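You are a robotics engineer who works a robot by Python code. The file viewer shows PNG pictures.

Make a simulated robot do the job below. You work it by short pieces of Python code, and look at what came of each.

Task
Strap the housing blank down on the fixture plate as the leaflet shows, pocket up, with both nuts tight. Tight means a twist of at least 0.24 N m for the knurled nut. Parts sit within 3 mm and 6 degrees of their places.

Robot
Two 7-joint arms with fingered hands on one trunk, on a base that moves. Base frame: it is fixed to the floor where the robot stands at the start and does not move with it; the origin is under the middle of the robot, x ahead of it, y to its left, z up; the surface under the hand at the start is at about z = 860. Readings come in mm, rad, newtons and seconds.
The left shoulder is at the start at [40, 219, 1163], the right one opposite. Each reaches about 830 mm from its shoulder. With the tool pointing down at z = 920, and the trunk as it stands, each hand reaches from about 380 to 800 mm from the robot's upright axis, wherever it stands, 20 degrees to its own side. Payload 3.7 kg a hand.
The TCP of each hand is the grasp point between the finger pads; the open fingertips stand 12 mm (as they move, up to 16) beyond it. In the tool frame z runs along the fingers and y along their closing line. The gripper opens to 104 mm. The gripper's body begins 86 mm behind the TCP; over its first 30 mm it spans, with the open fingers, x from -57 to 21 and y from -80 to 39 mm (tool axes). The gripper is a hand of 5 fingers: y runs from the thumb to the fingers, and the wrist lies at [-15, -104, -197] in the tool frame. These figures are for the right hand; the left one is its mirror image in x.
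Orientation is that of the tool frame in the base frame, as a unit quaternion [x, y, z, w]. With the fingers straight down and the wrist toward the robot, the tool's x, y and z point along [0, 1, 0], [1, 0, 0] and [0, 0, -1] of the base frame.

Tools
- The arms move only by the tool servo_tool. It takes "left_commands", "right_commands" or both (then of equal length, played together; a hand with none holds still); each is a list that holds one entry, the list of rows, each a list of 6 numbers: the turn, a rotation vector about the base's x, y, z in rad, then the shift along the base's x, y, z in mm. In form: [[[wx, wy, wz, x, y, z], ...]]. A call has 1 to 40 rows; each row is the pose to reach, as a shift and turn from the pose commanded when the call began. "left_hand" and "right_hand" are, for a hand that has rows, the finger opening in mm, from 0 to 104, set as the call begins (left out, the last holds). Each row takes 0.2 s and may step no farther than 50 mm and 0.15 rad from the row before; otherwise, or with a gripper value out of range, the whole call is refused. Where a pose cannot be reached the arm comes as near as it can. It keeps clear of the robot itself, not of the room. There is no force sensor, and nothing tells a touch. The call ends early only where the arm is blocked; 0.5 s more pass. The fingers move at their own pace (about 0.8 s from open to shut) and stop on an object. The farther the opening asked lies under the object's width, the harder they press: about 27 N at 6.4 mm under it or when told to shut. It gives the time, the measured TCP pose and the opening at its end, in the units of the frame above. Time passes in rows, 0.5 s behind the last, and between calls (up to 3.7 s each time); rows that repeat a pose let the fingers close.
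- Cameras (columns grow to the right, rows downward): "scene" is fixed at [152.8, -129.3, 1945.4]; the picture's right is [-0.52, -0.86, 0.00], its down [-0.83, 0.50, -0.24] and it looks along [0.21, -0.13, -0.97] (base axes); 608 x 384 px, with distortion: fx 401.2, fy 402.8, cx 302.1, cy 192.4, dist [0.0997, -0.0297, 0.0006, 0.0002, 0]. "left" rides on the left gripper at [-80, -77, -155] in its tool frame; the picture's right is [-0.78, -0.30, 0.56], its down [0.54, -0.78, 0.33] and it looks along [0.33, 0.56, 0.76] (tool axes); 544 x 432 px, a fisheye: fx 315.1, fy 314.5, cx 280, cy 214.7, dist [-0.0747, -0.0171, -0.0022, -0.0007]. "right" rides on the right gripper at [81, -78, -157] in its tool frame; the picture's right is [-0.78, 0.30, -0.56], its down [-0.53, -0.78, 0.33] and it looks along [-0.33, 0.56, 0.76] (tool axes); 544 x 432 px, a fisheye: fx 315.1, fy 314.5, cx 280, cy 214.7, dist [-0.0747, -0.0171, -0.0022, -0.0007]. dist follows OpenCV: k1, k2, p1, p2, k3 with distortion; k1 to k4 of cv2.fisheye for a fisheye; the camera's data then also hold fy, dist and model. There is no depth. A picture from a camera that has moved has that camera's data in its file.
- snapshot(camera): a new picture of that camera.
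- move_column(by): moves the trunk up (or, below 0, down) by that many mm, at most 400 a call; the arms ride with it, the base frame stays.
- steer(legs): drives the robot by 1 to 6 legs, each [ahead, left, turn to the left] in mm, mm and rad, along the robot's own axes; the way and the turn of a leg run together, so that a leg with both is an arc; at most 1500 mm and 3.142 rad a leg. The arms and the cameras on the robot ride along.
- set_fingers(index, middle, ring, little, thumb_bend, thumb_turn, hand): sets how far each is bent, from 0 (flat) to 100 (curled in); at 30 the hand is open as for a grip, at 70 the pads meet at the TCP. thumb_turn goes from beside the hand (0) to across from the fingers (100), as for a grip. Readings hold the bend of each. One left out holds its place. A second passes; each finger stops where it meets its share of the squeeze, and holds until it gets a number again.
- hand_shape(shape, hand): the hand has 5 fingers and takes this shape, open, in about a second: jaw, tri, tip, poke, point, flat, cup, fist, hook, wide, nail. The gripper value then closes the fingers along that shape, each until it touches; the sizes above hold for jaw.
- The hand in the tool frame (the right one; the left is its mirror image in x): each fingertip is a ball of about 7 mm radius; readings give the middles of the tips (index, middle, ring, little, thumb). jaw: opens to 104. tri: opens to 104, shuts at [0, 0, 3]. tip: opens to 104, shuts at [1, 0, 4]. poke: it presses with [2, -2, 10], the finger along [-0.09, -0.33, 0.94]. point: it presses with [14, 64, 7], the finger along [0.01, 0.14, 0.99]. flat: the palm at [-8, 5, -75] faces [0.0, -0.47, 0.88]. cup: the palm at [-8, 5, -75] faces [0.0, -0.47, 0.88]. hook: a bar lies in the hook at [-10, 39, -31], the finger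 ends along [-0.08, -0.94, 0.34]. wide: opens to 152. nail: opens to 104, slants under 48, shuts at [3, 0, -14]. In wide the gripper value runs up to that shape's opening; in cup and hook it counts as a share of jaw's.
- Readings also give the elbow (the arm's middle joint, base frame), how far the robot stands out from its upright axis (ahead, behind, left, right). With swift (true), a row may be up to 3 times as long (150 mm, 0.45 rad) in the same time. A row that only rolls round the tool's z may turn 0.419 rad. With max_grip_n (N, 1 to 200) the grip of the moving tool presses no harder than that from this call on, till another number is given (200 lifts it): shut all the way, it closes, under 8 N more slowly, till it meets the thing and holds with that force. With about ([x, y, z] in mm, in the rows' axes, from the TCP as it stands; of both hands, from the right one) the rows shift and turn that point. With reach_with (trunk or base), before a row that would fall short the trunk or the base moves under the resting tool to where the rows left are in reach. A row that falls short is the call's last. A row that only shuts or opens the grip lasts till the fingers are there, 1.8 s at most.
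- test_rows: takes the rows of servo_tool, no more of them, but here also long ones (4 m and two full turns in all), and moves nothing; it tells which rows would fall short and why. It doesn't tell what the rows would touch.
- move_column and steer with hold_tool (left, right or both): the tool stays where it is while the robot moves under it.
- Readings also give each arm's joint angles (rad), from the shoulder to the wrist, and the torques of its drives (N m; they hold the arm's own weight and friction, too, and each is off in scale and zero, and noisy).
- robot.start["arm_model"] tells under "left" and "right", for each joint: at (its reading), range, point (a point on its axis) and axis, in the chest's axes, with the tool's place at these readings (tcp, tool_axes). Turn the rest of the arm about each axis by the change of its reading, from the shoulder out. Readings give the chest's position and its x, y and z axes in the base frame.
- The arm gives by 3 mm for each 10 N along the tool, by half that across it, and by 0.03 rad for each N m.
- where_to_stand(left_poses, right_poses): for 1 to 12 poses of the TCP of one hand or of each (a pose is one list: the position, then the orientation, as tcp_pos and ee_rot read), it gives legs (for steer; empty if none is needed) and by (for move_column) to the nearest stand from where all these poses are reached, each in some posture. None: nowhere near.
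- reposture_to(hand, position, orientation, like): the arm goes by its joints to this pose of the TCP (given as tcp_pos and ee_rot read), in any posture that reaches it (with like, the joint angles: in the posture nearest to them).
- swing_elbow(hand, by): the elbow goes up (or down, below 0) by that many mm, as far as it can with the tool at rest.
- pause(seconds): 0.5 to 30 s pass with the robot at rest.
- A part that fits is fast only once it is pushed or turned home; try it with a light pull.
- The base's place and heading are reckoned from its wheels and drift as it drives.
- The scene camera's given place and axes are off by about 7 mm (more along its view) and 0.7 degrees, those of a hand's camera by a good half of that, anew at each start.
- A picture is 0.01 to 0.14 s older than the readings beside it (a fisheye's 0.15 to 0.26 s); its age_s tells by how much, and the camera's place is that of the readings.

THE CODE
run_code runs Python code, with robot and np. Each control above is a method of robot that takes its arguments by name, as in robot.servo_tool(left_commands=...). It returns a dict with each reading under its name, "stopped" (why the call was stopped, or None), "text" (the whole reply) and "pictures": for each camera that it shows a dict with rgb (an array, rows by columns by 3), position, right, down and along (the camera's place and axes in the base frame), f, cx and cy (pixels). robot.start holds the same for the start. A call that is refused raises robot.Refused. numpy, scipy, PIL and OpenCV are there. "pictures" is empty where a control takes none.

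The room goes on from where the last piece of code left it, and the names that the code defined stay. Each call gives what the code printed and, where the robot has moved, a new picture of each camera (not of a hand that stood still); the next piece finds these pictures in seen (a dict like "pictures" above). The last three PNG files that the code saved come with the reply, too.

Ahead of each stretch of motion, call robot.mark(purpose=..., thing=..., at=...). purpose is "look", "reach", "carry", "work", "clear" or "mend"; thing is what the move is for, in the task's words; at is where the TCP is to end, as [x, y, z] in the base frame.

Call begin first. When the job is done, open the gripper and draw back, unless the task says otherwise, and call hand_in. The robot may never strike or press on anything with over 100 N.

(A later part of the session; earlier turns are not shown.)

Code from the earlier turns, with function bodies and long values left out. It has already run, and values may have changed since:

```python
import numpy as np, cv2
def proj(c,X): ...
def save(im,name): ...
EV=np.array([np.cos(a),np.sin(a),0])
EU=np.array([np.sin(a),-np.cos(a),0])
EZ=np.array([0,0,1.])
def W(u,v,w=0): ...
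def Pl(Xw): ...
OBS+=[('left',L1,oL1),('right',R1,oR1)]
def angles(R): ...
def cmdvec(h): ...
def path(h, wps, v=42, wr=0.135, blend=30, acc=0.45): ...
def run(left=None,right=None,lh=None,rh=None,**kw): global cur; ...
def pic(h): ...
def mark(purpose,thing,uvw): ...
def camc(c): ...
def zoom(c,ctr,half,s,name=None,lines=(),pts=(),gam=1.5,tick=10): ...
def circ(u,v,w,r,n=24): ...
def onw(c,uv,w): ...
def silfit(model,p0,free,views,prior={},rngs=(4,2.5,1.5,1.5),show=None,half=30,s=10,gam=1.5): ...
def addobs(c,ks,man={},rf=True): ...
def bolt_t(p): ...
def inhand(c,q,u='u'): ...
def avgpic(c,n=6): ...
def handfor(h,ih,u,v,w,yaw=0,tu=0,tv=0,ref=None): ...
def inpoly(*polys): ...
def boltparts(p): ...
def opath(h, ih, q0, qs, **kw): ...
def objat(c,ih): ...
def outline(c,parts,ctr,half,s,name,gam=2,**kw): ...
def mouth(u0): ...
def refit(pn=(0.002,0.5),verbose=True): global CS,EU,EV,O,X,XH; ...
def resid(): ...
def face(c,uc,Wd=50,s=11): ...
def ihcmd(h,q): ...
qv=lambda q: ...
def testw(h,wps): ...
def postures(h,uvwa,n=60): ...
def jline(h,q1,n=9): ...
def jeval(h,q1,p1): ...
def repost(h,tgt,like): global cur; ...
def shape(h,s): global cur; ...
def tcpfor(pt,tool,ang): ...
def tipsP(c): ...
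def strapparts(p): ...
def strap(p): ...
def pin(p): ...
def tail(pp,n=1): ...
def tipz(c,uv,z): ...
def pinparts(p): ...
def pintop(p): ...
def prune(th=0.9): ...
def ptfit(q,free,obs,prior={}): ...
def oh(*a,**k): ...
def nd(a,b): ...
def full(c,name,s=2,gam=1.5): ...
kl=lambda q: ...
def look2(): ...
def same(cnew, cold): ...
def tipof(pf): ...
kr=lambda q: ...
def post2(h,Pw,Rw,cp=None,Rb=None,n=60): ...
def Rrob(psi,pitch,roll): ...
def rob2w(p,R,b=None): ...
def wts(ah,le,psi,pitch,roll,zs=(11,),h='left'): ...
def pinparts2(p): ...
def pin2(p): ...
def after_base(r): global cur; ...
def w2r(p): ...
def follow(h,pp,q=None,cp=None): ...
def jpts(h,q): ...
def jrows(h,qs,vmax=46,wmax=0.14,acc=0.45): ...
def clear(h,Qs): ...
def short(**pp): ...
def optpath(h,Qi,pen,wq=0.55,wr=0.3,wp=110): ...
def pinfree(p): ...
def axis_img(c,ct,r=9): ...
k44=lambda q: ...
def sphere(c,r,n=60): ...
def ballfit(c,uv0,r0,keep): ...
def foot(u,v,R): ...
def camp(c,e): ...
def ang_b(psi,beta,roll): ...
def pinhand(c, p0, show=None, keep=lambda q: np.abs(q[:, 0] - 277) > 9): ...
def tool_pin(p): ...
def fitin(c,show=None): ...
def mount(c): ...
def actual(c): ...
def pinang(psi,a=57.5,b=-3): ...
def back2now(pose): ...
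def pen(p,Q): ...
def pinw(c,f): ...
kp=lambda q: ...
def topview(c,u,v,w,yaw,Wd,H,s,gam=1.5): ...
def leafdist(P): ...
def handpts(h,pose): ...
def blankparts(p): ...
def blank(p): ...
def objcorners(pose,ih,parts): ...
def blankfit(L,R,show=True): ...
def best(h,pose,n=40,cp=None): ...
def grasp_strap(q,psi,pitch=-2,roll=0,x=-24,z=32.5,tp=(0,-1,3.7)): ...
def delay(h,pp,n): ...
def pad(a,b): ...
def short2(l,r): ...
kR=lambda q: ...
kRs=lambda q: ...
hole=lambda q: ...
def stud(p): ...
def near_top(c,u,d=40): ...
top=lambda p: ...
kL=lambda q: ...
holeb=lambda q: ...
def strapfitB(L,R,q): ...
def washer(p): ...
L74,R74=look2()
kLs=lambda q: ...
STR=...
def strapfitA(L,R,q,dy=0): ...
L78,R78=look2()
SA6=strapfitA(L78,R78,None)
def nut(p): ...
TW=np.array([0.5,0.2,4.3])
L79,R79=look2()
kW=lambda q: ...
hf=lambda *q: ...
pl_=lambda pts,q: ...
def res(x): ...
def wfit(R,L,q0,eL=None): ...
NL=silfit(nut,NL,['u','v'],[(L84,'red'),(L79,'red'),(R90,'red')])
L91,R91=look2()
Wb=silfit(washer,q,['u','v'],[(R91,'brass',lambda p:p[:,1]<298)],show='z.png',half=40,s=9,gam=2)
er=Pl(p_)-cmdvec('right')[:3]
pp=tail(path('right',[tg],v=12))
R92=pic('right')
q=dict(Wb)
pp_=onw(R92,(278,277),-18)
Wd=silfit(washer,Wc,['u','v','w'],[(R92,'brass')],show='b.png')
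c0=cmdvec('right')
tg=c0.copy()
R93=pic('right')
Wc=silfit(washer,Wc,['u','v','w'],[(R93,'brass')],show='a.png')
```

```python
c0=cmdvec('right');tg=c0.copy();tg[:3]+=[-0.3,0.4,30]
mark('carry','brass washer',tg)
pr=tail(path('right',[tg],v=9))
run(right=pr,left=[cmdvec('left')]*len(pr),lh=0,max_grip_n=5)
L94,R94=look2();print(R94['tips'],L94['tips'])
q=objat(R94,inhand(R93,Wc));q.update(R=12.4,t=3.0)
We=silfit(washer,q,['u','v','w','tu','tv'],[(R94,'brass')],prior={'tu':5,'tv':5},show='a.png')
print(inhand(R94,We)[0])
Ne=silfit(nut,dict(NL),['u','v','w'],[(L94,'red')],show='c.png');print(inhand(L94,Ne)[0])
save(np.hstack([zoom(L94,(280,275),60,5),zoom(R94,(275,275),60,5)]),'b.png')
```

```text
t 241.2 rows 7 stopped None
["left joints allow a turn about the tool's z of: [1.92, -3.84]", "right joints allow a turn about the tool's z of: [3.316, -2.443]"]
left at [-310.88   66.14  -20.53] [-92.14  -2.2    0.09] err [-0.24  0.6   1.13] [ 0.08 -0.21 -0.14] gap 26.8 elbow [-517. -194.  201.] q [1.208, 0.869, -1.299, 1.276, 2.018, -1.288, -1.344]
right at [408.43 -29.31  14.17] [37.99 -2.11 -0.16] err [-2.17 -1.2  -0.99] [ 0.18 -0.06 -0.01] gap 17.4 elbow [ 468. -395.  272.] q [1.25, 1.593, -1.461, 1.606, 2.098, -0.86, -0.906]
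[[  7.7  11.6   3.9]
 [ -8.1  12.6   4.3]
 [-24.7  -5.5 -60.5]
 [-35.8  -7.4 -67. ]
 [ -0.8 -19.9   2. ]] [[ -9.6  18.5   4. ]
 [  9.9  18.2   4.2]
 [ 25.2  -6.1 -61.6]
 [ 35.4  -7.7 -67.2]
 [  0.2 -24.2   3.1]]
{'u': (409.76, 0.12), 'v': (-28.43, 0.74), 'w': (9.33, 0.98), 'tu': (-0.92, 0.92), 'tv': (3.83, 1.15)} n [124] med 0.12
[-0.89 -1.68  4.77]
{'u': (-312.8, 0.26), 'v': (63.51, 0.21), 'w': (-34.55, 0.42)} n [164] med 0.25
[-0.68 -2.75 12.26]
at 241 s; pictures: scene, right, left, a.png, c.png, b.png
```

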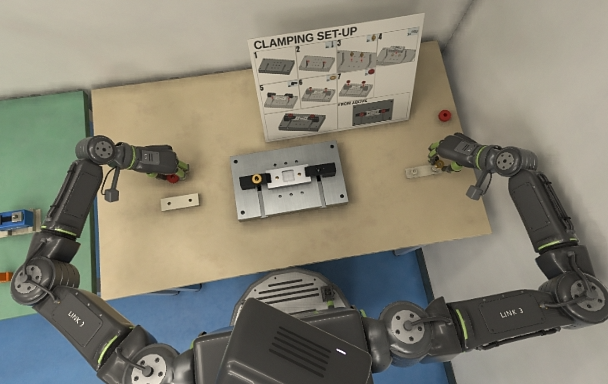

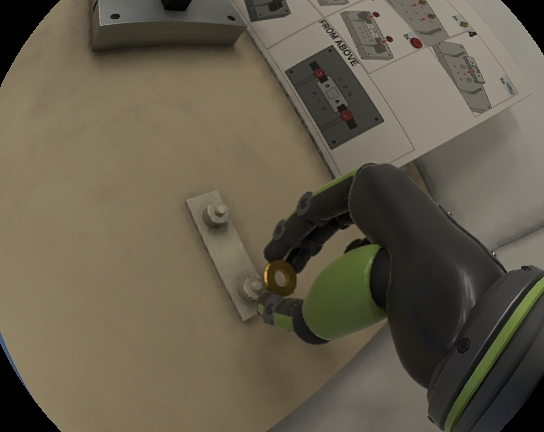

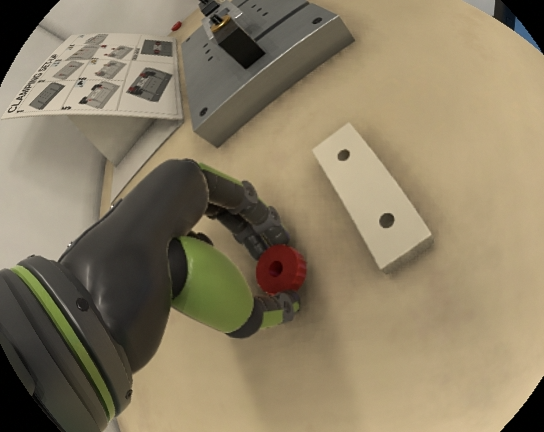

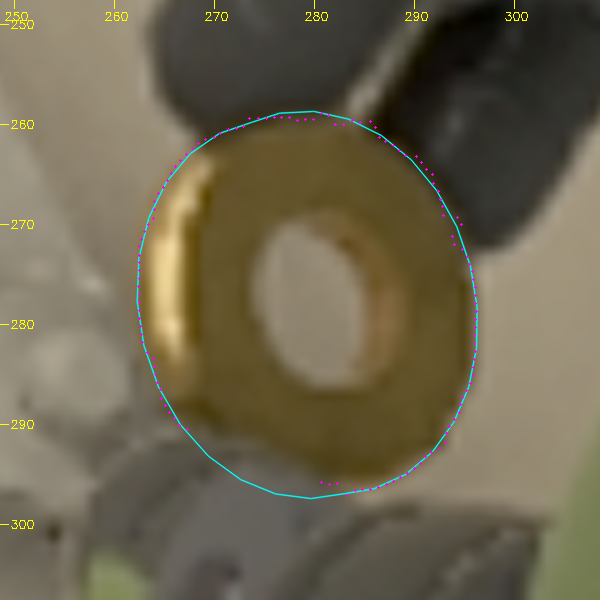

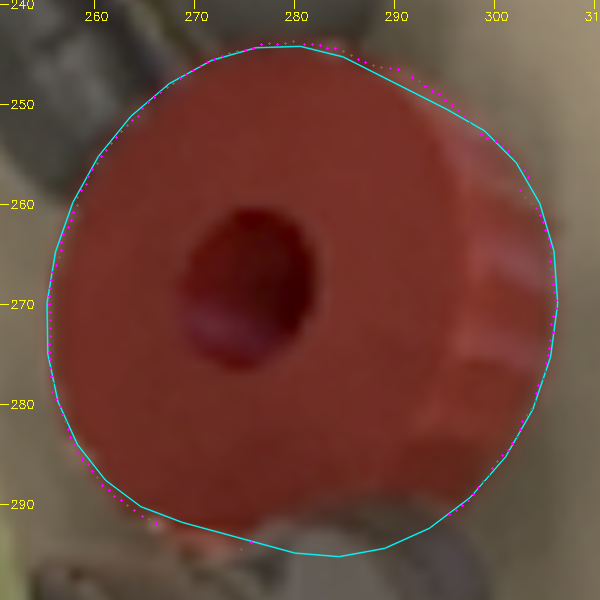

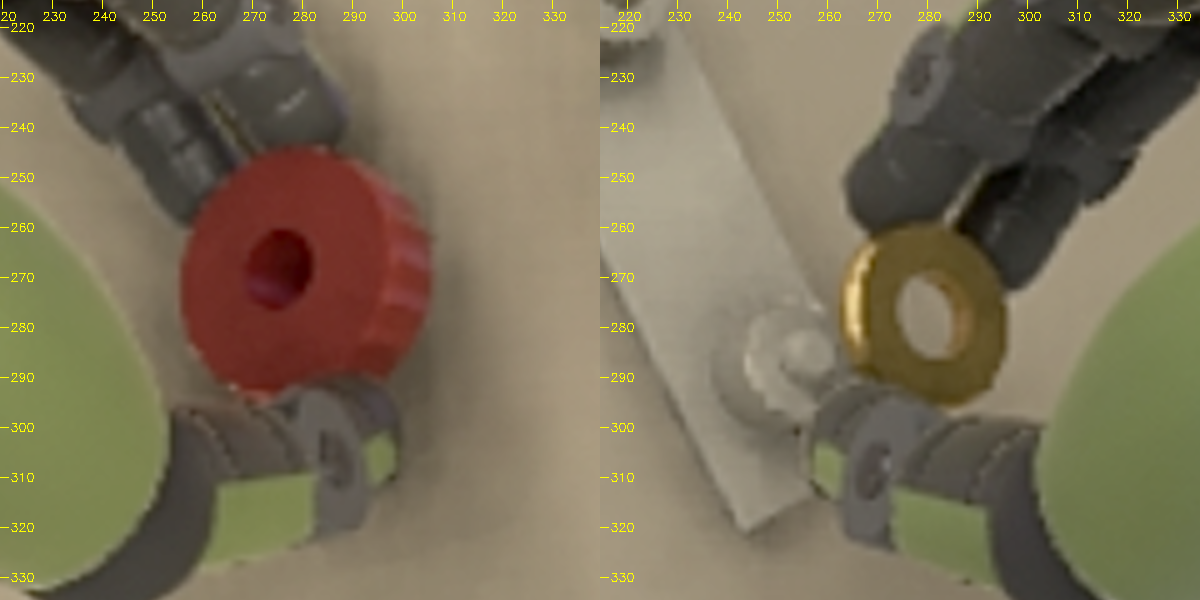

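```python
IHW=inhand(R94,We);print(IHW[0])
IHN=(np.array([0.2,-1.9,14.1]),None)
We0=dict(We);We0['tu']*=0.6;We0['tv']*=0.6
IHW=inhand(R94,We0)
hv=handfor('right',IHW,81.6,-0.6,63);print(hv)
c0=cmdvec('right')
pr=tail(path('right',[np.r_[c0[:2],75,c0[3:]]+[-25,3,0,0,0,0],np.r_[hv[:2],100,hv[3:]]+[30,0,0,0,0,0],dict(p=np.r_[hv[:2],85,hv[3:]],v=25),dict(p=hv,v=10)],v=38,blend=35))
l0=cmdvec('left')
pl=tail(path('left',[dict(p=np.r_[l0[:2],l0[2]+50,l0[3:]],v=18),(-220,40,95,-70,-2,0),(-135,10,100,-50,-2,0)],v=32,blend=35))
print(len(pr),len(pl));print(short2(pl,pr))
print(np.round(pr,1)[:,:4]);print(np.round(pl,1)[:,:4])
```

```text
[-0.89 -1.68  4.77]
[79.77 -0.   67.76 38.05 -1.   -2.2 ]
15 12
['every row is in reach']
[[407.3 -27.7  23.1  38. ]
 [397.4 -26.5  46.8  38. ]
 [372.1 -23.9  73.1  38. ]
 [335.  -20.5  79.6  38. ]
 [297.2 -17.1  83.   38. ]
 [259.5 -13.6  86.4  38. ]
 [221.8 -10.2  89.8  38. ]
 [184.   -6.8  93.3  38. ]
 [146.3  -3.3  96.7  38. ]
 [112.   -0.6  97.2  38. ]
 [ 87.7  -0.   88.6  38.1]
 [ 79.8  -0.   76.8  38.1]
 [ 79.8  -0.   70.   38.1]
 [ 79.8  -0.   67.8  38.1]
 [ 79.8  -0.   67.8  38.1]]
[[-310.6   65.5  -17.5  -92. ]
 [-310.6   65.5   -5.   -92. ]
 [-309.8   65.3   13.6  -91.8]
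 [-298.5   62.1   34.7  -89.1]
 [-275.5   55.6   54.2  -83.5]
 [-250.    48.5   72.9  -77.3]
 [-223.    40.4   88.7  -70.8]
 [-193.1   30.5   96.4  -63.7]
 [-162.9   19.8   98.4  -56.6]
 [-142.    12.5   99.6  -51.6]
 [-135.    10.   100.   -50. ]
 [-135.    10.   100.   -50. ]]
at 241 s; pictures: scene
```

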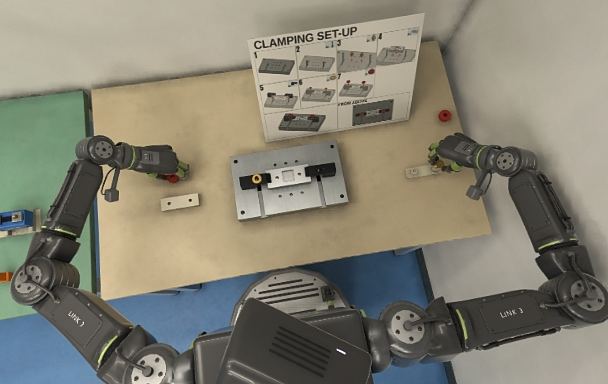

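```python
mark('carry','brass washer',hv)
run(left=pl,right=pr)
L95,R95=look2();print(R95['tips'],L95['tips'])
full(L95,'a.png');full(R95,'b.png')
save(np.hstack([zoom(L95,(81.6,-0.6,57),30,10,gam=2),zoom(R95,(81.6,-0.6,57),30,10,gam=2)]),'c.png')
```

```text
t 244.4 rows 15 stopped None
["left joints allow a turn about the tool's z of: [3.142, -2.618]", "right joints allow a turn about the tool's z of: [2.269, -3.491]"]
left at [-135.27   10.44   97.87] [-50.08  -1.83  -0.19] err [-0.27  0.44 -2.13] [-0.26  0.01 -0.08] gap 25.0 elbow [-502. -168.  260.] q [1.496, 0.799, -1.415, 2.033, 1.311, -1.051, 0.415]
right at [77.69  0.59 67.57] [37.97 -1.19 -2.39] err [-2.09  0.6  -0.19] [ 0.27 -0.03 -0.07] gap 18.2 elbow [ 410. -221.  245.] q [1.393, 0.997, -1.4, 2.166, 1.134, -1.077, 0.553]
[[  9.1  12.2   3.5]
 [ -7.9  13.6   3. ]
 [-25.8  -6.5 -61.7]
 [-35.8  -7.4 -67. ]
 [  0.  -20.3   1.9]] [[ -9.6  18.5   4. ]
 [  9.9  18.2   4.2]
 [ 24.8  -5.4 -63.1]
 [ 36.2  -5.6 -69.3]
 [ -0.4 -22.6   3.1]]
at 244 s; pictures: scene, right, left, a.png, b.png, c.png
```

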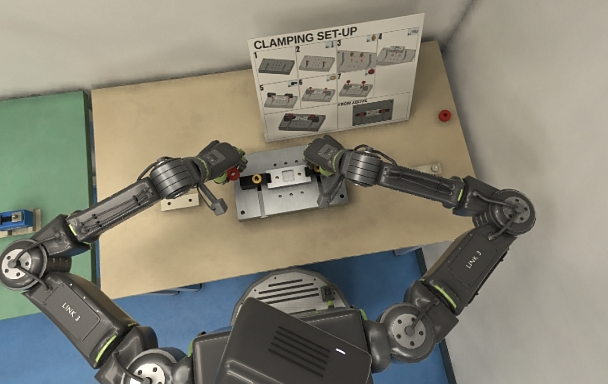

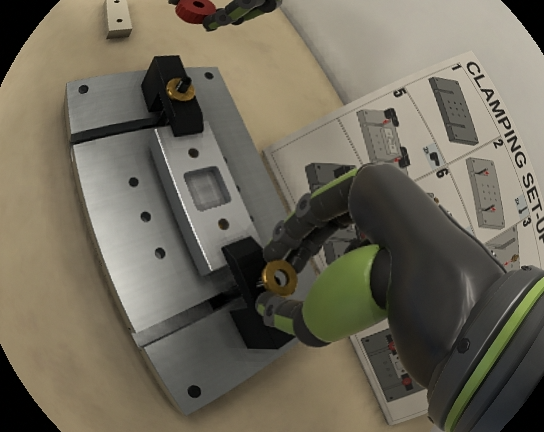

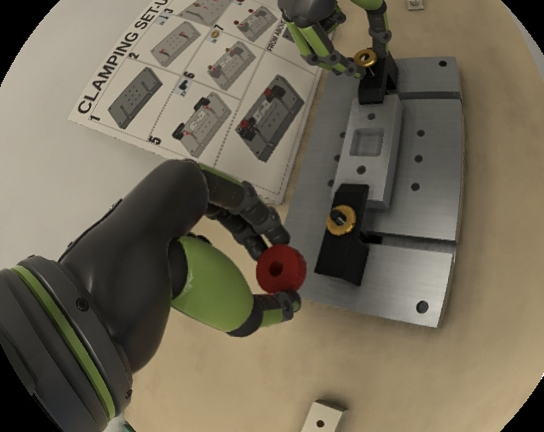

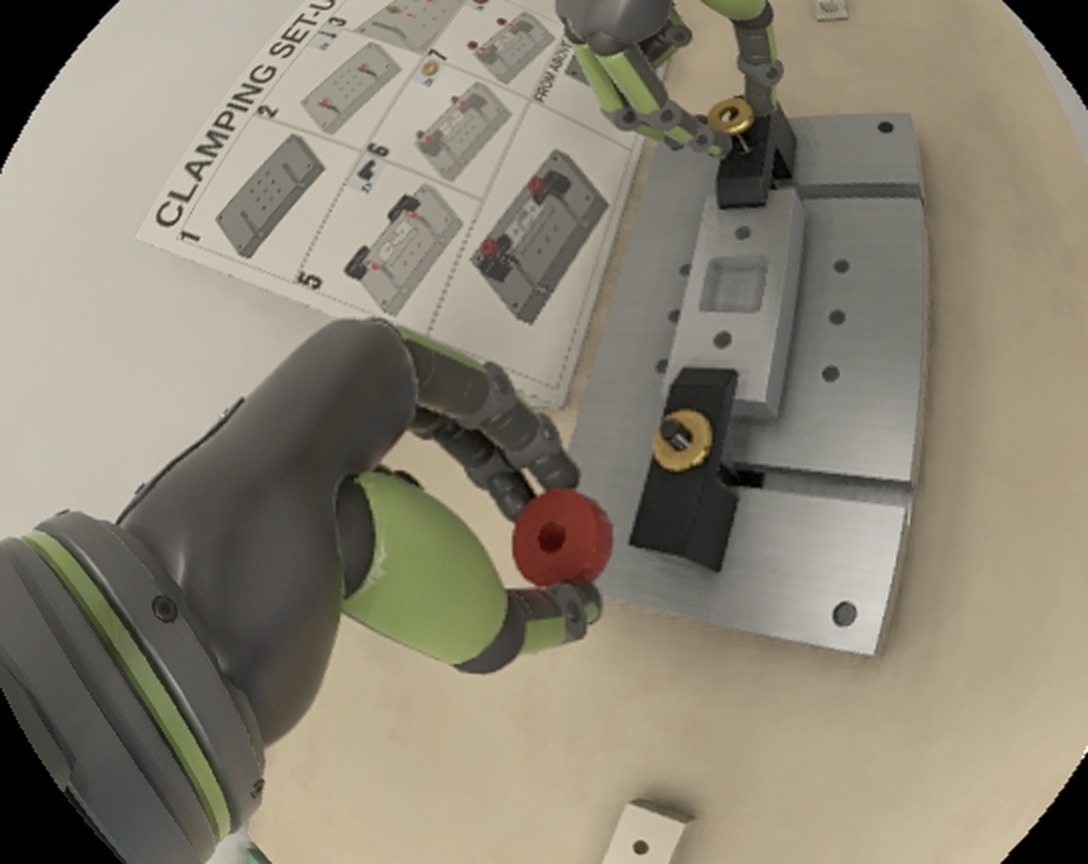

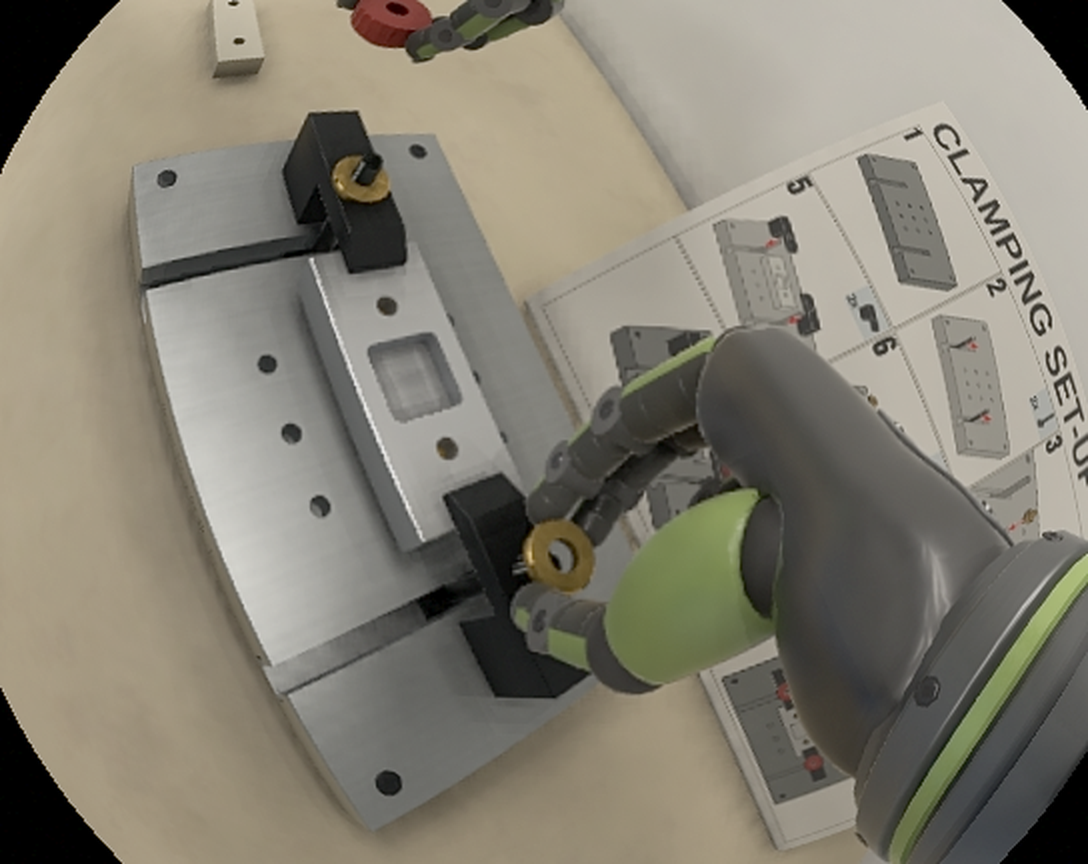

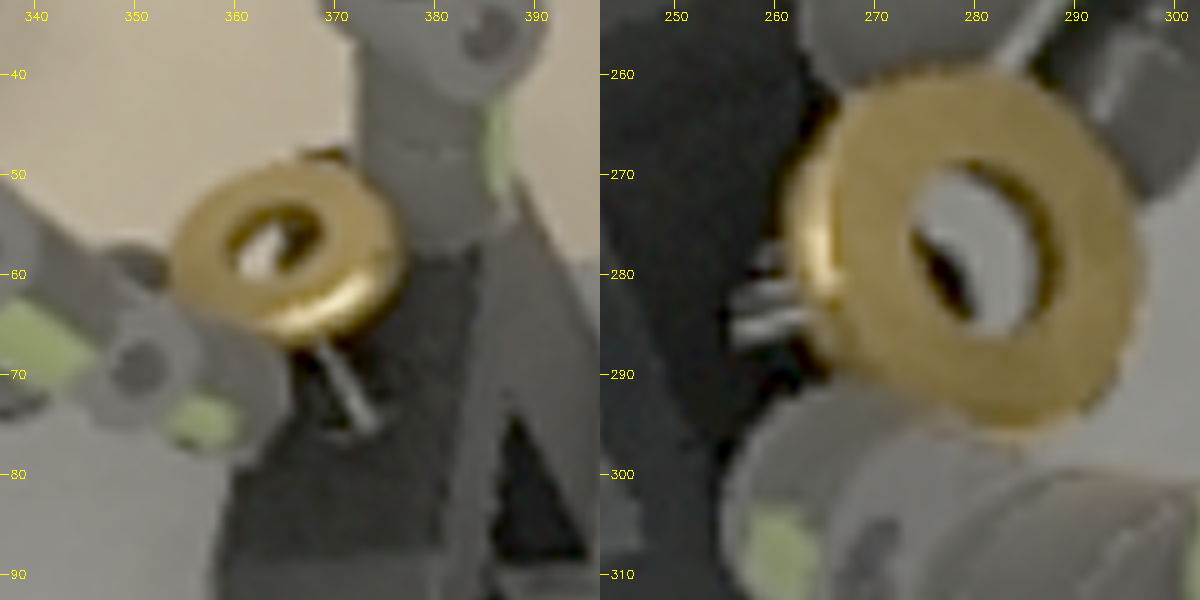

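```python
print(addobs(L95,['fl','fc','fr','FL','FR'],{},False))
print(addobs(R95,['fl','fc','fr','FL','FR','BL'],{},True))
M=np.c_[EU,EV,EZ]
for c in (L95,R95):
    print(Pl(actual(c)[0]),Pl(c['tcp']),cmdvec(c['name'])[:3])
q=objat(R95,inhand(R94,We));q.update(R=12.4,t=3.0);print(q)
Wf=silfit(washer,q,['u','v','w','tu','tv'],[(R95,'brass'),(L95,'brass')],prior={'tu':5,'tv':5},show='a.png',half=25,s=12)
print(inhand(R95,Wf)[0])
S=dict(STR)
save(np.hstack([outline(c,stud(S)+strap(SA6),(81.6,-0.6,52),30,10,None,gam=2.5) for c in (L95,R95)]),'b.png')
```

```text
{'fl': array([414.92, 186.45]), 'fc': array([418.15, 158.27]), 'fr': array([420.37, 132.79]), 'FL': array([421.77, 306.7 ]), 'FR': array([442.4 ,  63.29])}
plate [ 429.86 -256.19  895.46   -0.36   29.96   44.98  134.95   72.01    0.12] -20.59 [148.84  89.09] sd [0.17 0.17 0.32]
left [ 0.36 -0.59 -0.13] [  3.66  -0.11 -12.15] sd [0.03 0.03 0.03] [0.26 0.24 0.33]
right [ 0.03  0.31 -0.25] [-1.02 -2.6  -3.63] sd [0.03 0.03 0.03] [0.24 0.25 0.35]
cost 519.1 last noise [-0.    0.02  0.03] [-0.82  0.52 -0.84] {'fl': [0.0, -0.0], 'fc': [-0.0, 0.0], 'fr': [-0.1, 0.1], 'BL': [0.1, 0.1], 'FL': [-0.1, -0.0], 'FR': [0.0, -0.1]}
{'fl': array([133.18, 181.71]), 'fc': array([145.28, 216.31]), 'fr': array([159.69, 252.71]), 'BL': array([208.48,  75.3 ]), 'FL': array([83.02, 88.92]), 'FR': array([193.84, 391.08])}
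[-134.52    9.62   98.37] [-135.3    10.43   97.84] [-135.03   10.     99.96]
[77.92 -0.44 67.73] [77.66  0.59 67.54] [79.75 -0.01 67.73]
{'u': np.float64(79.76359918285364), 'v': np.float64(-1.0103367278018405), 'w': np.float64(62.995712581795146), 'yaw': np.float64(0.026554380715898426), 'tu': np.float64(-0.1393122662596311), 'tv': np.float64(1.6651651591493264), 'R': 12.4, 't': 3.0}
{'u': (79.82, 0.09), 'v': (-1.91, 0.17), 'w': (64.03, 0.21), 'tu': (-0.6, 0.73), 'tv': (-5.17, 0.86)} n [133, 73] med 0.3
[-0.45 -2.4   3.66]
at 244 s; pictures: a.png, b.png
```

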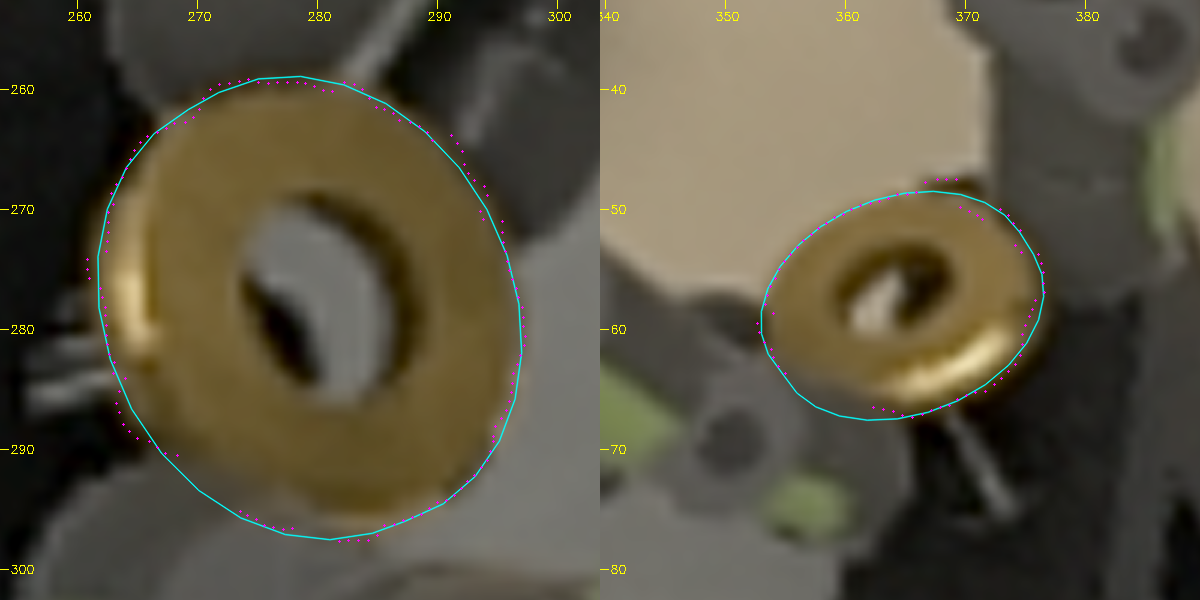

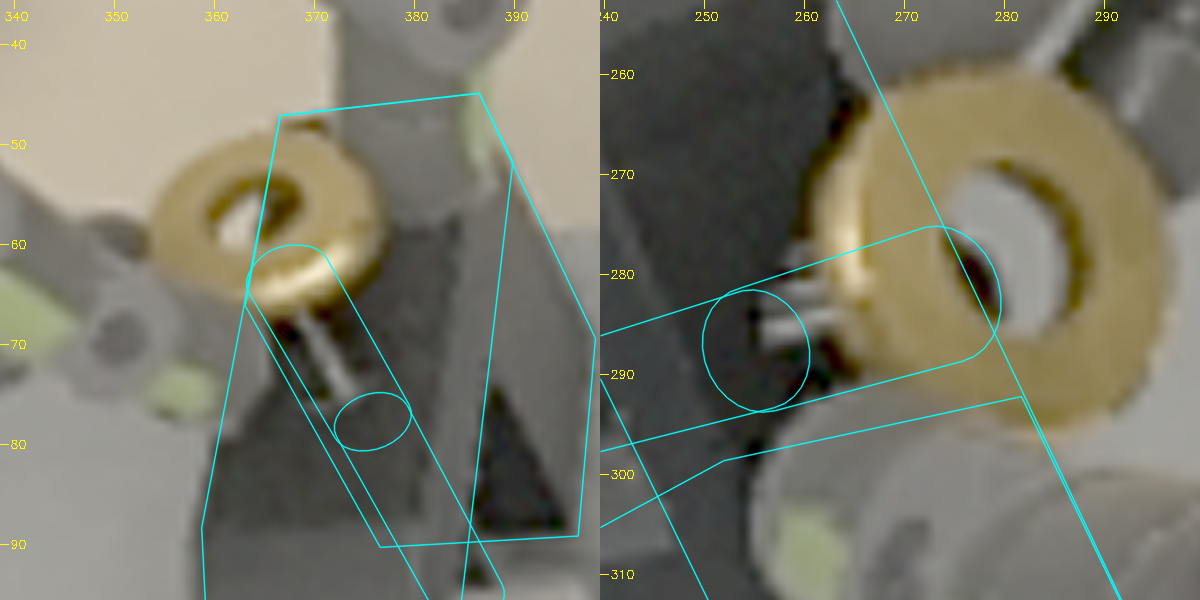

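```python
import re
names=sorted([k for k in globals() if re.fullmatch(r'[LR]\d+',k) and isinstance(globals()[k],dict) and 'rgb' in globals()[k]],key=lambda k:int(k[1:]))
ims=[];nm=[]
for k in names:
    if int(k[1:])<72: continue
    c=globals()[k];cc=camc(c);uv=proj(cc,W(81.6,-0.6,52));d=W(81.6,-0.6,52)-np.array(cc['position'])
    if d@np.array(cc['along'])>0 and 10<uv[0]<534 and 10<uv[1]<422:
        im=outline(c,stud(STR),(81.6,-0.6,52),20,6,None,gam=2.2);cv2.putText(im,k+(' *' if any(o[1] is c for o in OBS) else ''),(60,230),0,0.7,(255,0,255),2);ims.append(im);nm.append(k)
print(nm)
ims=ims[-20:]
while len(ims)%5: ims.append(np.zeros_like(ims[0]))
save(np.vstack([np.hstack(ims[i:i+5]) for i in range(0,len(ims),5)]),'a.png')
```

```text
['R72', 'R73', 'R74', 'L76', 'R76', 'L77', 'R77', 'L78', 'R78', 'L79', 'R81', 'L82', 'L84', 'L85', 'L86', 'L87', 'L88', 'L89', 'L90', 'L95', 'R95']
at 244 s; pictures: a.png
```

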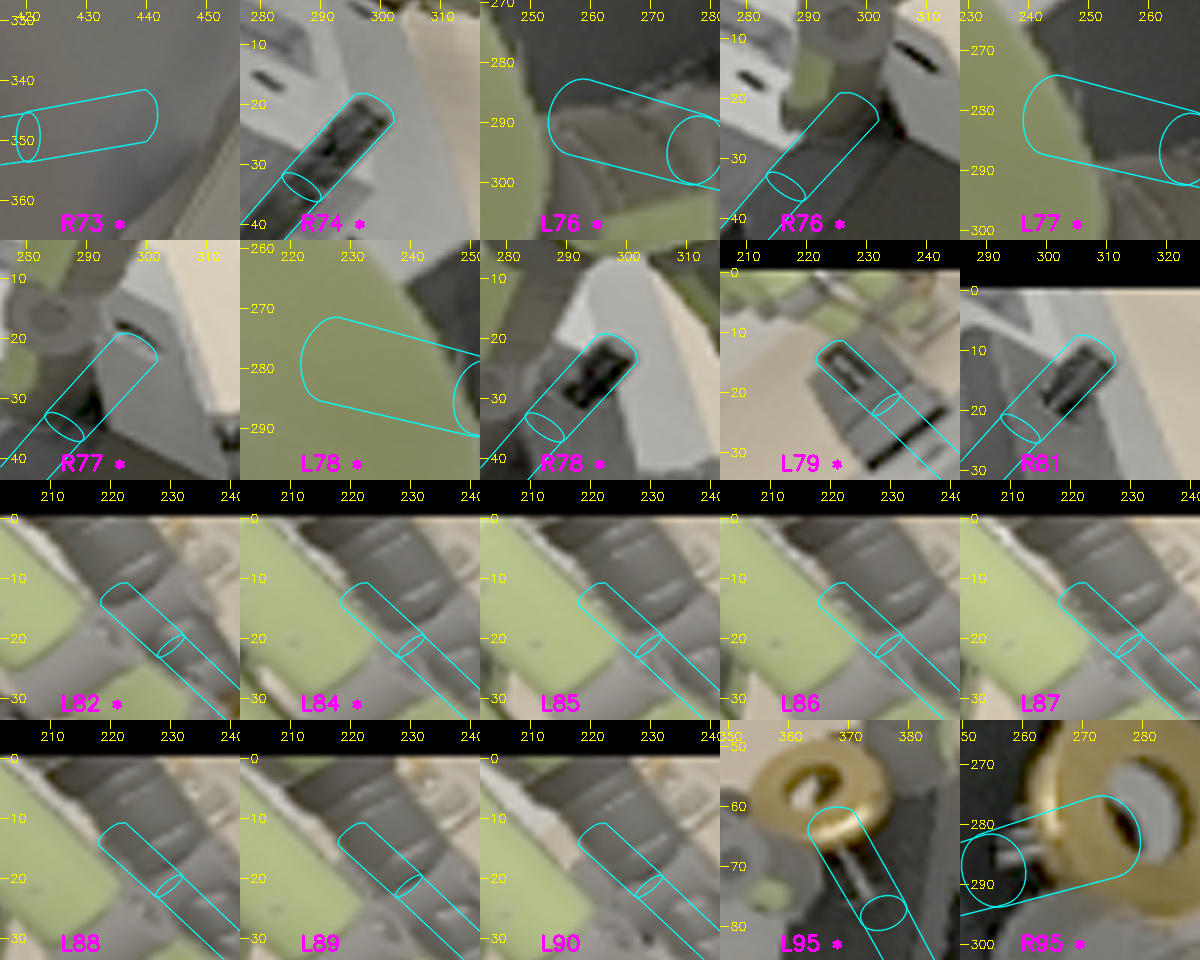

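```python
print(top(STR))
def keepw(c,u,v,w0):
    cc=camc(c);a=proj(cc,W(u,v,58));b=proj(cc,W(u,v,w0));return lambda q:((q-b)@(a-b))>0
S0=dict(STR);S0.update(tu=0,tv=0,u=81.3,v=-0.65,r=4.45)
S1=silfit(stud,S0,['u','v'],[(R78,'dark',keepw(R78,81.5,-0.6,45)),(L79,'dark',keepw(L79,81.5,-0.6,45))],rngs=(2,1.5,1.5),show='a.png',half=22,s=13)
print(Pl(np.array(camc(R78)['position'])),Pl(np.array(camc(L79)['position'])))
Sx=silfit(stud,S0,['u','v'],[(R74,'dark',keepw(R74,81.5,-0.6,38))],prior={'u':1,'v':1},rngs=(2,1.5,1.5))
Sx=silfit(stud,S0,['u','v'],[(R78,'dark',keepw(R78,81.5,-0.6,45))],prior={'u':1,'v':1},rngs=(2,1.5,1.5))
c=R95;avgpic(c,6)
save(np.hstack([zoom(c,(270,280),20,15,gam=3),zoom(c,(270,280),20,15,gam=2.2,lines=[circ(S1['u'],S1['v'],57.3,3.5),circ(S1['u'],S1['v'],56.3,4.5),circ(S1['u'],S1['v'],42,4.5),circ(S1['u'],S1['v'],42,5.5)])]),'b.png')
c=L95;avgpic(c,6)
save(np.hstack([zoom(c,(368,64),20,15,gam=3),zoom(c,(368,64),20,15,gam=2.2,lines=[circ(S1['u'],S1['v'],57.3,3.5),circ(S1['u'],S1['v'],56.3,4.5),circ(S1['u'],S1['v'],42,4.5),circ(S1['u'],S1['v'],42,5.5)])]),'c.png')
```

```text
[81.3  -0.65 57.34]
{'u': (82.1, 0.61), 'v': (-0.67, 0.26)} n [28, 24] med 0.2
[ 389.6 -142.7  182.2] [-401.74  -14.1   184.25]
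{'u': (83.81, 1.11), 'v': (-1.57, 0.51)} n [42] med 0.11
{'u': (81.57, 0.61), 'v': (-0.32, 0.32)} n [29] med 0.16
at 244 s; pictures: a.png, b.png, c.png
```

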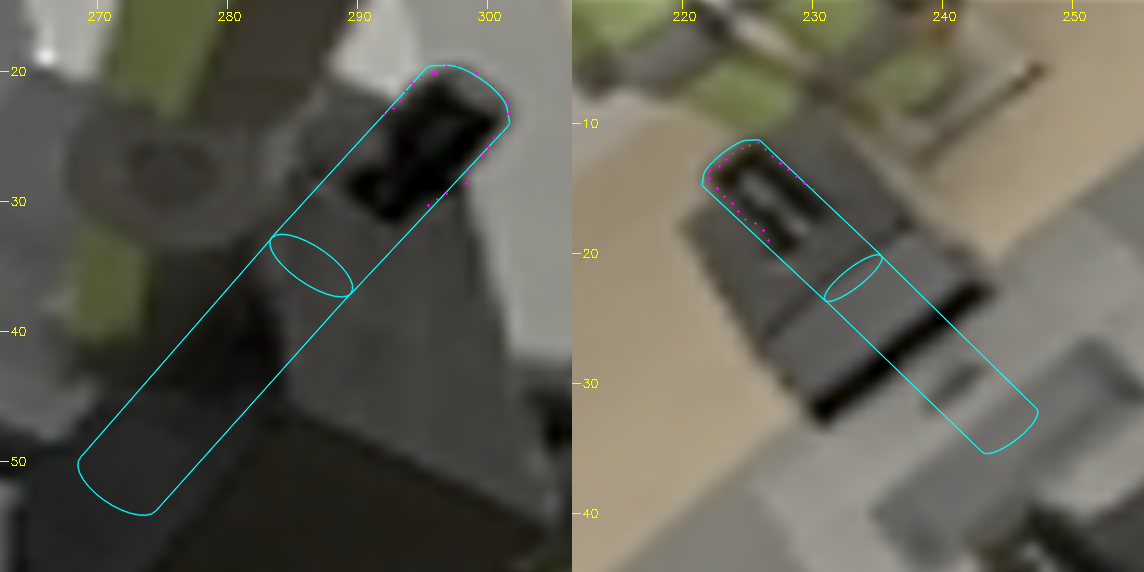

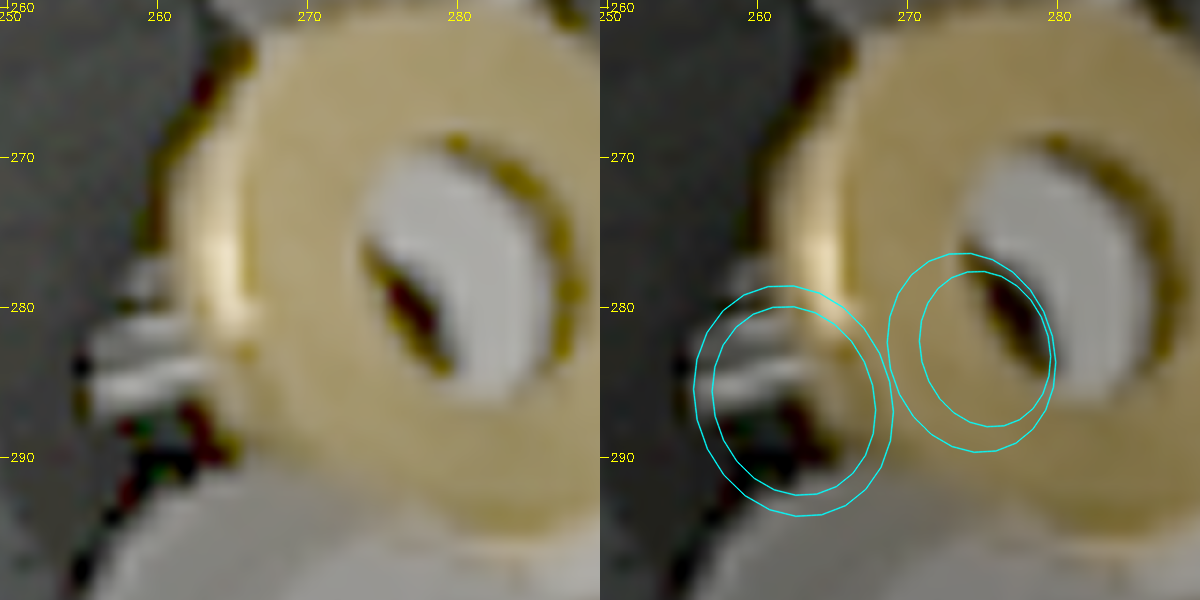

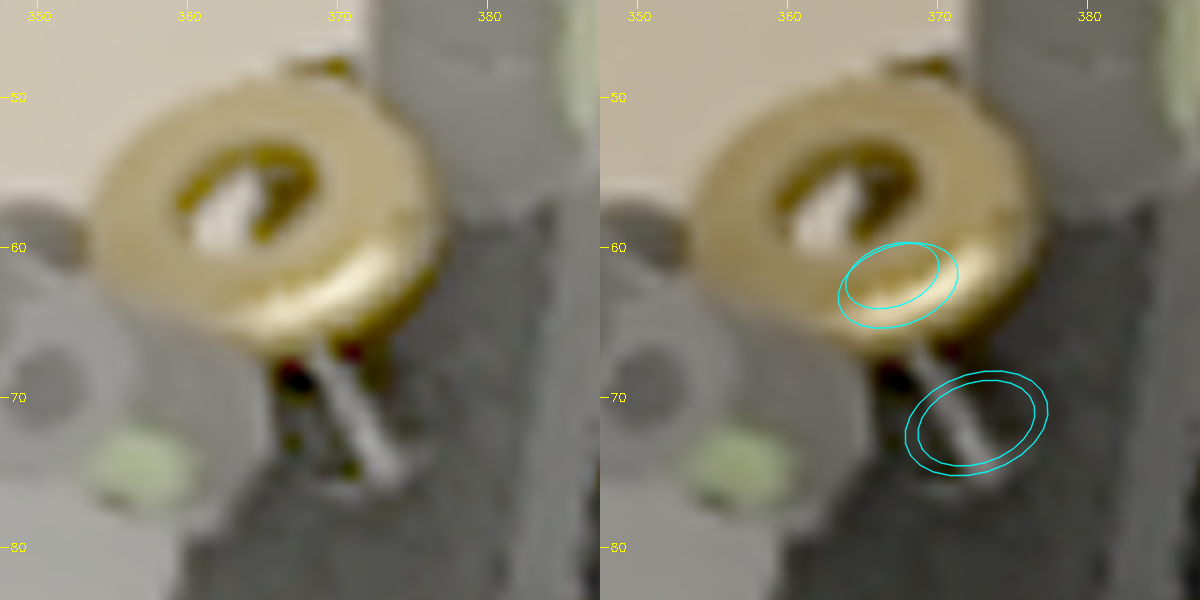

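```python
tg=cmdvec('right');tg[:3]+=[1.9,1.1,-4.4];tg[5]+=0.7
mark('carry','brass washer',tg)
run(right=tail(path('right',[tg],v=4)))
L96,R96=look2();avgpic(R96,4);avgpic(L96,4)
addobs(L96,['fl','fc','fr','FL','FR'],{},False);addobs(R96,['fl','fc','fr','FL','FR','BL'],{},True)
M=np.c_[EU,EV,EZ]
q=objat(R96,inhand(R95,Wf));q.update(R=12.4,t=3.0);print(qv(q))
Wg=silfit(washer,q,['u','v','w','tu','tv'],[(R96,'brass'),(L96,'brass')],prior={'tu':2,'tv':2},show='a.png',half=25,s=12)
print(inhand(R96,Wg)[0])
ln=lambda S:[circ(S['u'],S['v'],57.3,3.5),circ(S['u'],S['v'],56.3,4.5)]
S1=dict(S1);S1['u']=81.7
save(np.hstack([zoom(R96,(274,280),20,15,gam=1.3),zoom(R96,(274,280),20,15,gam=1.3,lines=ln(S1))]),'b.png')
save(np.hstack([zoom(L96,(368,64),20,15,gam=1.5),zoom(L96,(368,64),20,15,gam=1.5,lines=ln(S1))]),'c.png')
```

```text
t 246.1 rows 5 stopped None
["right joints allow a turn about the tool's z of: [2.269, -3.491]"]
right at [79.07  1.12 62.14] [38.14 -1.08 -1.48] err [-2.58  0.02 -1.19] [0.05 0.07 0.09] gap 18.2 elbow [ 412. -225.  243.] q [1.379, 1.004, -1.4, 2.152, 1.143, -1.054, 0.538]
plate [ 429.89 -256.19  895.46   -0.36   29.96   44.98  134.96   72.01    0.12] -20.58 [148.84  89.09] sd [0.17 0.16 0.32]
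left [ 0.36 -0.59 -0.13] [  3.68  -0.12 -12.12] sd [0.03 0.03 0.03] [0.26 0.24 0.33]
right [ 0.03  0.31 -0.25] [-1.02 -2.52 -3.63] sd [0.03 0.03 0.03] [0.24 0.25 0.35]
cost 524.9 last noise [ 0.02 -0.04  0.01] [-1.07 -0.72 -0.35] {'fl': [0.1, 0.1], 'fc': [-0.0, -0.0], 'fr': [-0.1, 0.2], 'BL': [0.2, -0.0], 'FL': [-0.1, -0.1], 'FR': [-0.0, -0.1]}
[np.float64(81.57349771636024), np.float64(-0.39583113262020003), np.float64(58.83581630381832), np.float64(0.08089864905234337), np.float64(-1.1557488102003177), np.float64(-4.4905550838758455)]
{'u': (81.63, 0.1), 'v': (-0.31, 0.2), 'w': (58.79, 0.25), 'tu': (-1.51, 0.69), 'tv': (-4.67, 0.86)} n [130, 71] med 0.32
[-0.58 -2.4   3.74]
at 246 s; pictures: scene, right, a.png, b.png, c.png
```

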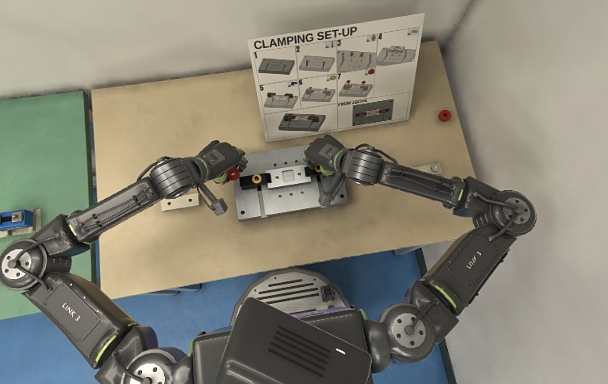

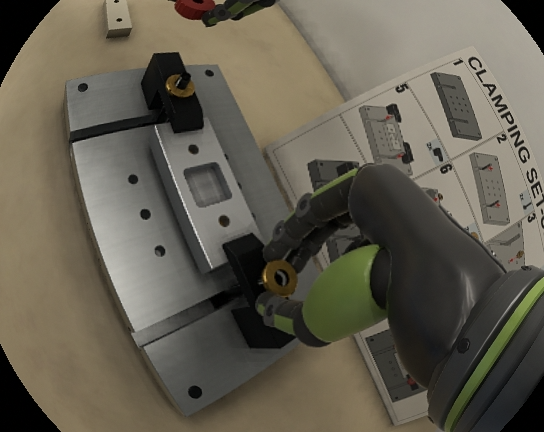

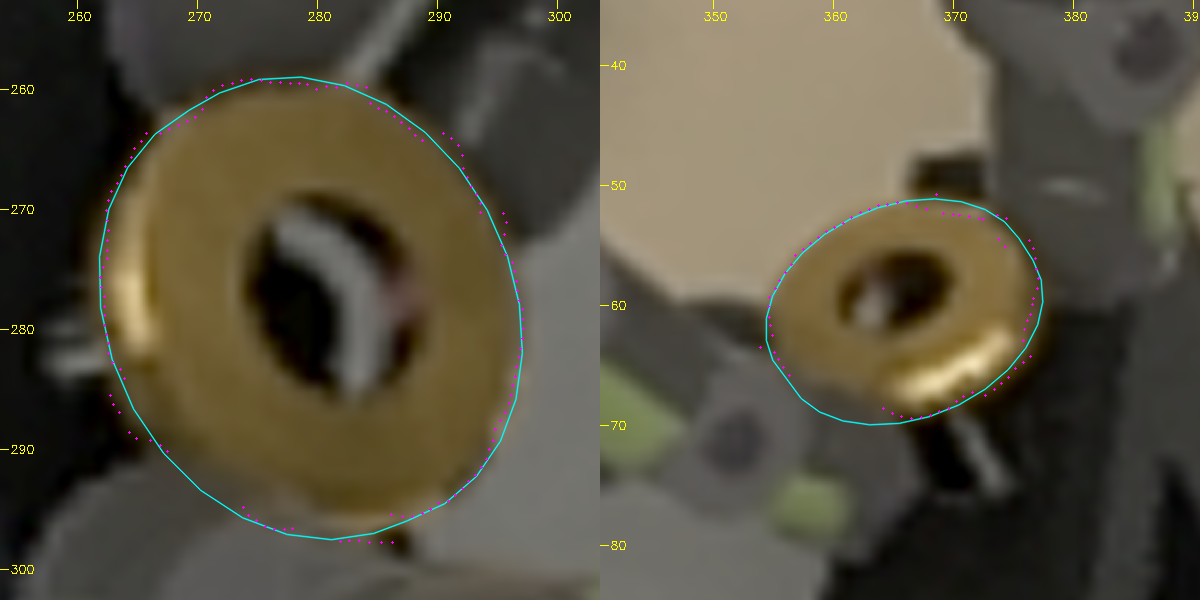

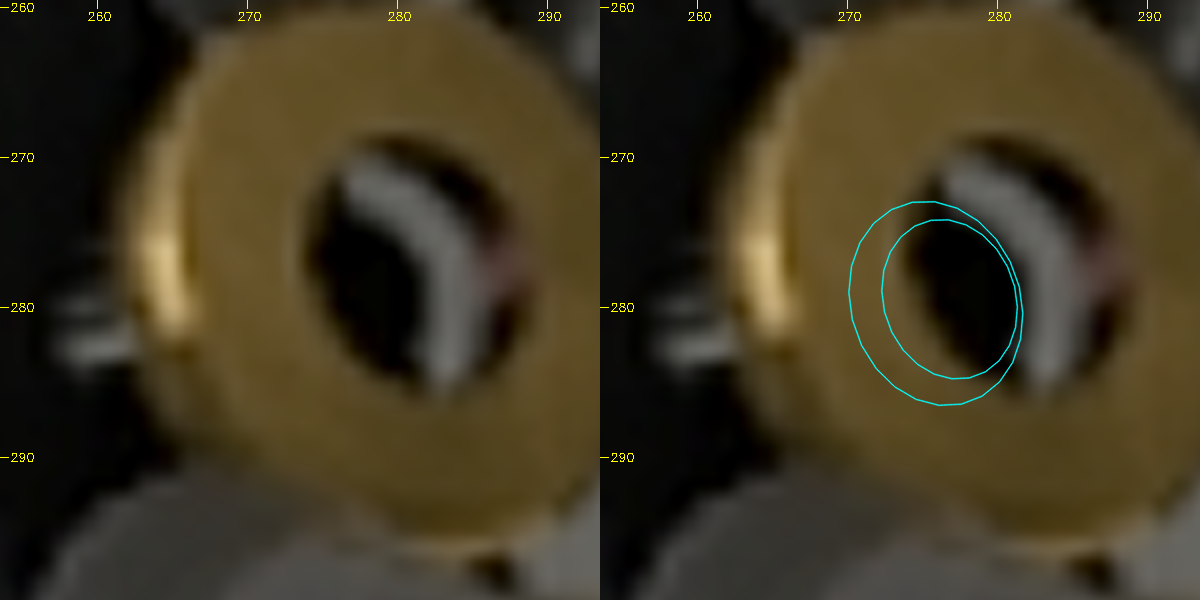

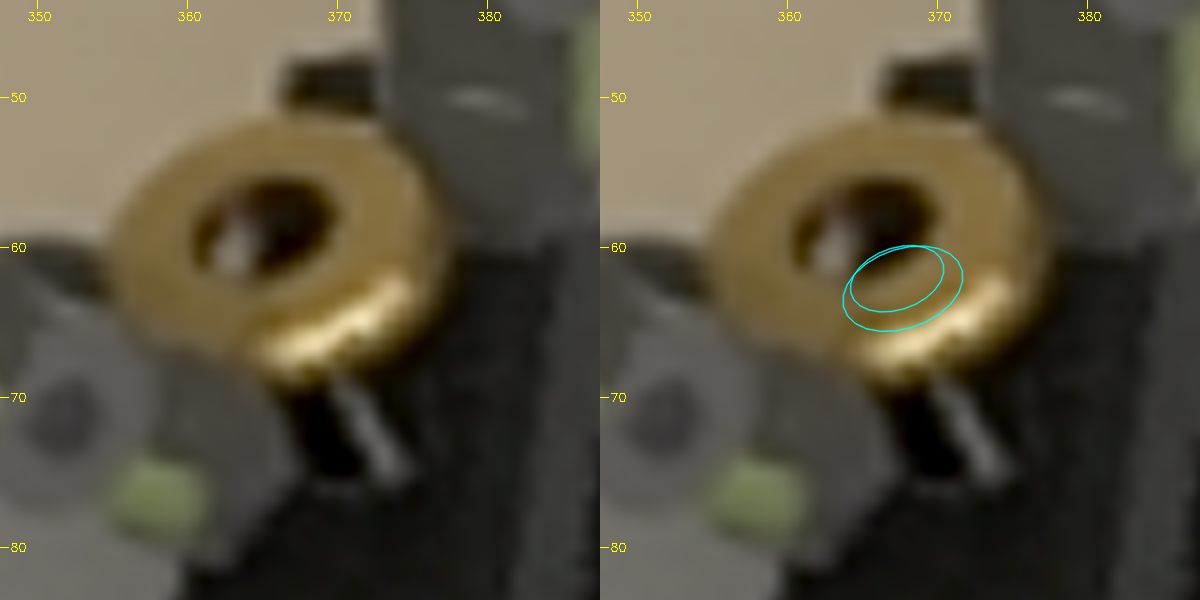

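```python
tg=cmdvec('right');tg[:3]+=[0.2,0,-4.0]
mark('carry','brass washer',tg)
run(right=tail(path('right',[tg],v=2)))
L97,R97=look2()
addobs(R97,['fl','fc','fr','FL','FR','BL'],{},True)
M=np.c_[EU,EV,EZ]
q=objat(R97,inhand(R96,Wg));q.update(R=12.4,t=3.0);print(np.round(qv(q),2))
Wh=silfit(washer,q,['u','v','w','tu','tv'],[(R97,'brass'),(L97,'brass')],prior={'tu':4,'tv':4},show='a.png',half=25,s=12)
print(inhand(R97,Wh)[0],R97['tips'])
```

```text
t 247.4 rows 6 stopped None
["right joints allow a turn about the tool's z of: [2.269, -3.491]"]
right at [79.94  0.77 58.24] [38.14 -1.08 -1.48] err [-1.91 -0.29 -1.09] [0.05 0.07 0.09] gap 14.8 elbow [ 411. -224.  243.] q [1.368, 1.009, -1.403, 2.152, 1.131, -1.047, 0.538]
plate [ 429.88 -256.23  895.49   -0.36   29.96   44.99  134.97   72.01    0.11] -20.58 [148.85  89.1 ] sd [0.17 0.16 0.32]
left [ 0.37 -0.59 -0.12] [  3.68  -0.15 -12.16] sd [0.03 0.03 0.03] [0.26 0.24 0.33]
right [ 0.02  0.3  -0.25] [-1.05 -2.47 -3.68] sd [0.03 0.03 0.03] [0.24 0.25 0.35]
cost 530.4 last noise [ 0.08 -0.04 -0.02] [-1.1   0.7  -0.66] {'fl': [0.0, 0.1], 'fc': [-0.0, 0.0], 'fr': [-0.1, 0.0], 'BL': [0.2, 0.0], 'FL': [-0.2, -0.1], 'FR': [-0.0, -0.1]}
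[82.87 -0.76 54.23  0.03 -1.56 -4.72]
{'u': (82.88, 0.09), 'v': (-2.01, 0.21), 'w': (54.89, 0.26), 'tu': (-2.51, 0.89), 'tv': (1.57, 1.07)} n [121, 68] med 0.37
[ 0.18 -3.42  3.04] [[  9.1  12.2   3.5]
 [ -8.7  13.9   4.2]
 [-25.8  -6.5 -61.7]
 [-35.8  -7.4 -67. ]
 [  1.1 -20.7   2.9]]
at 247 s; pictures: scene, right, a.png
```

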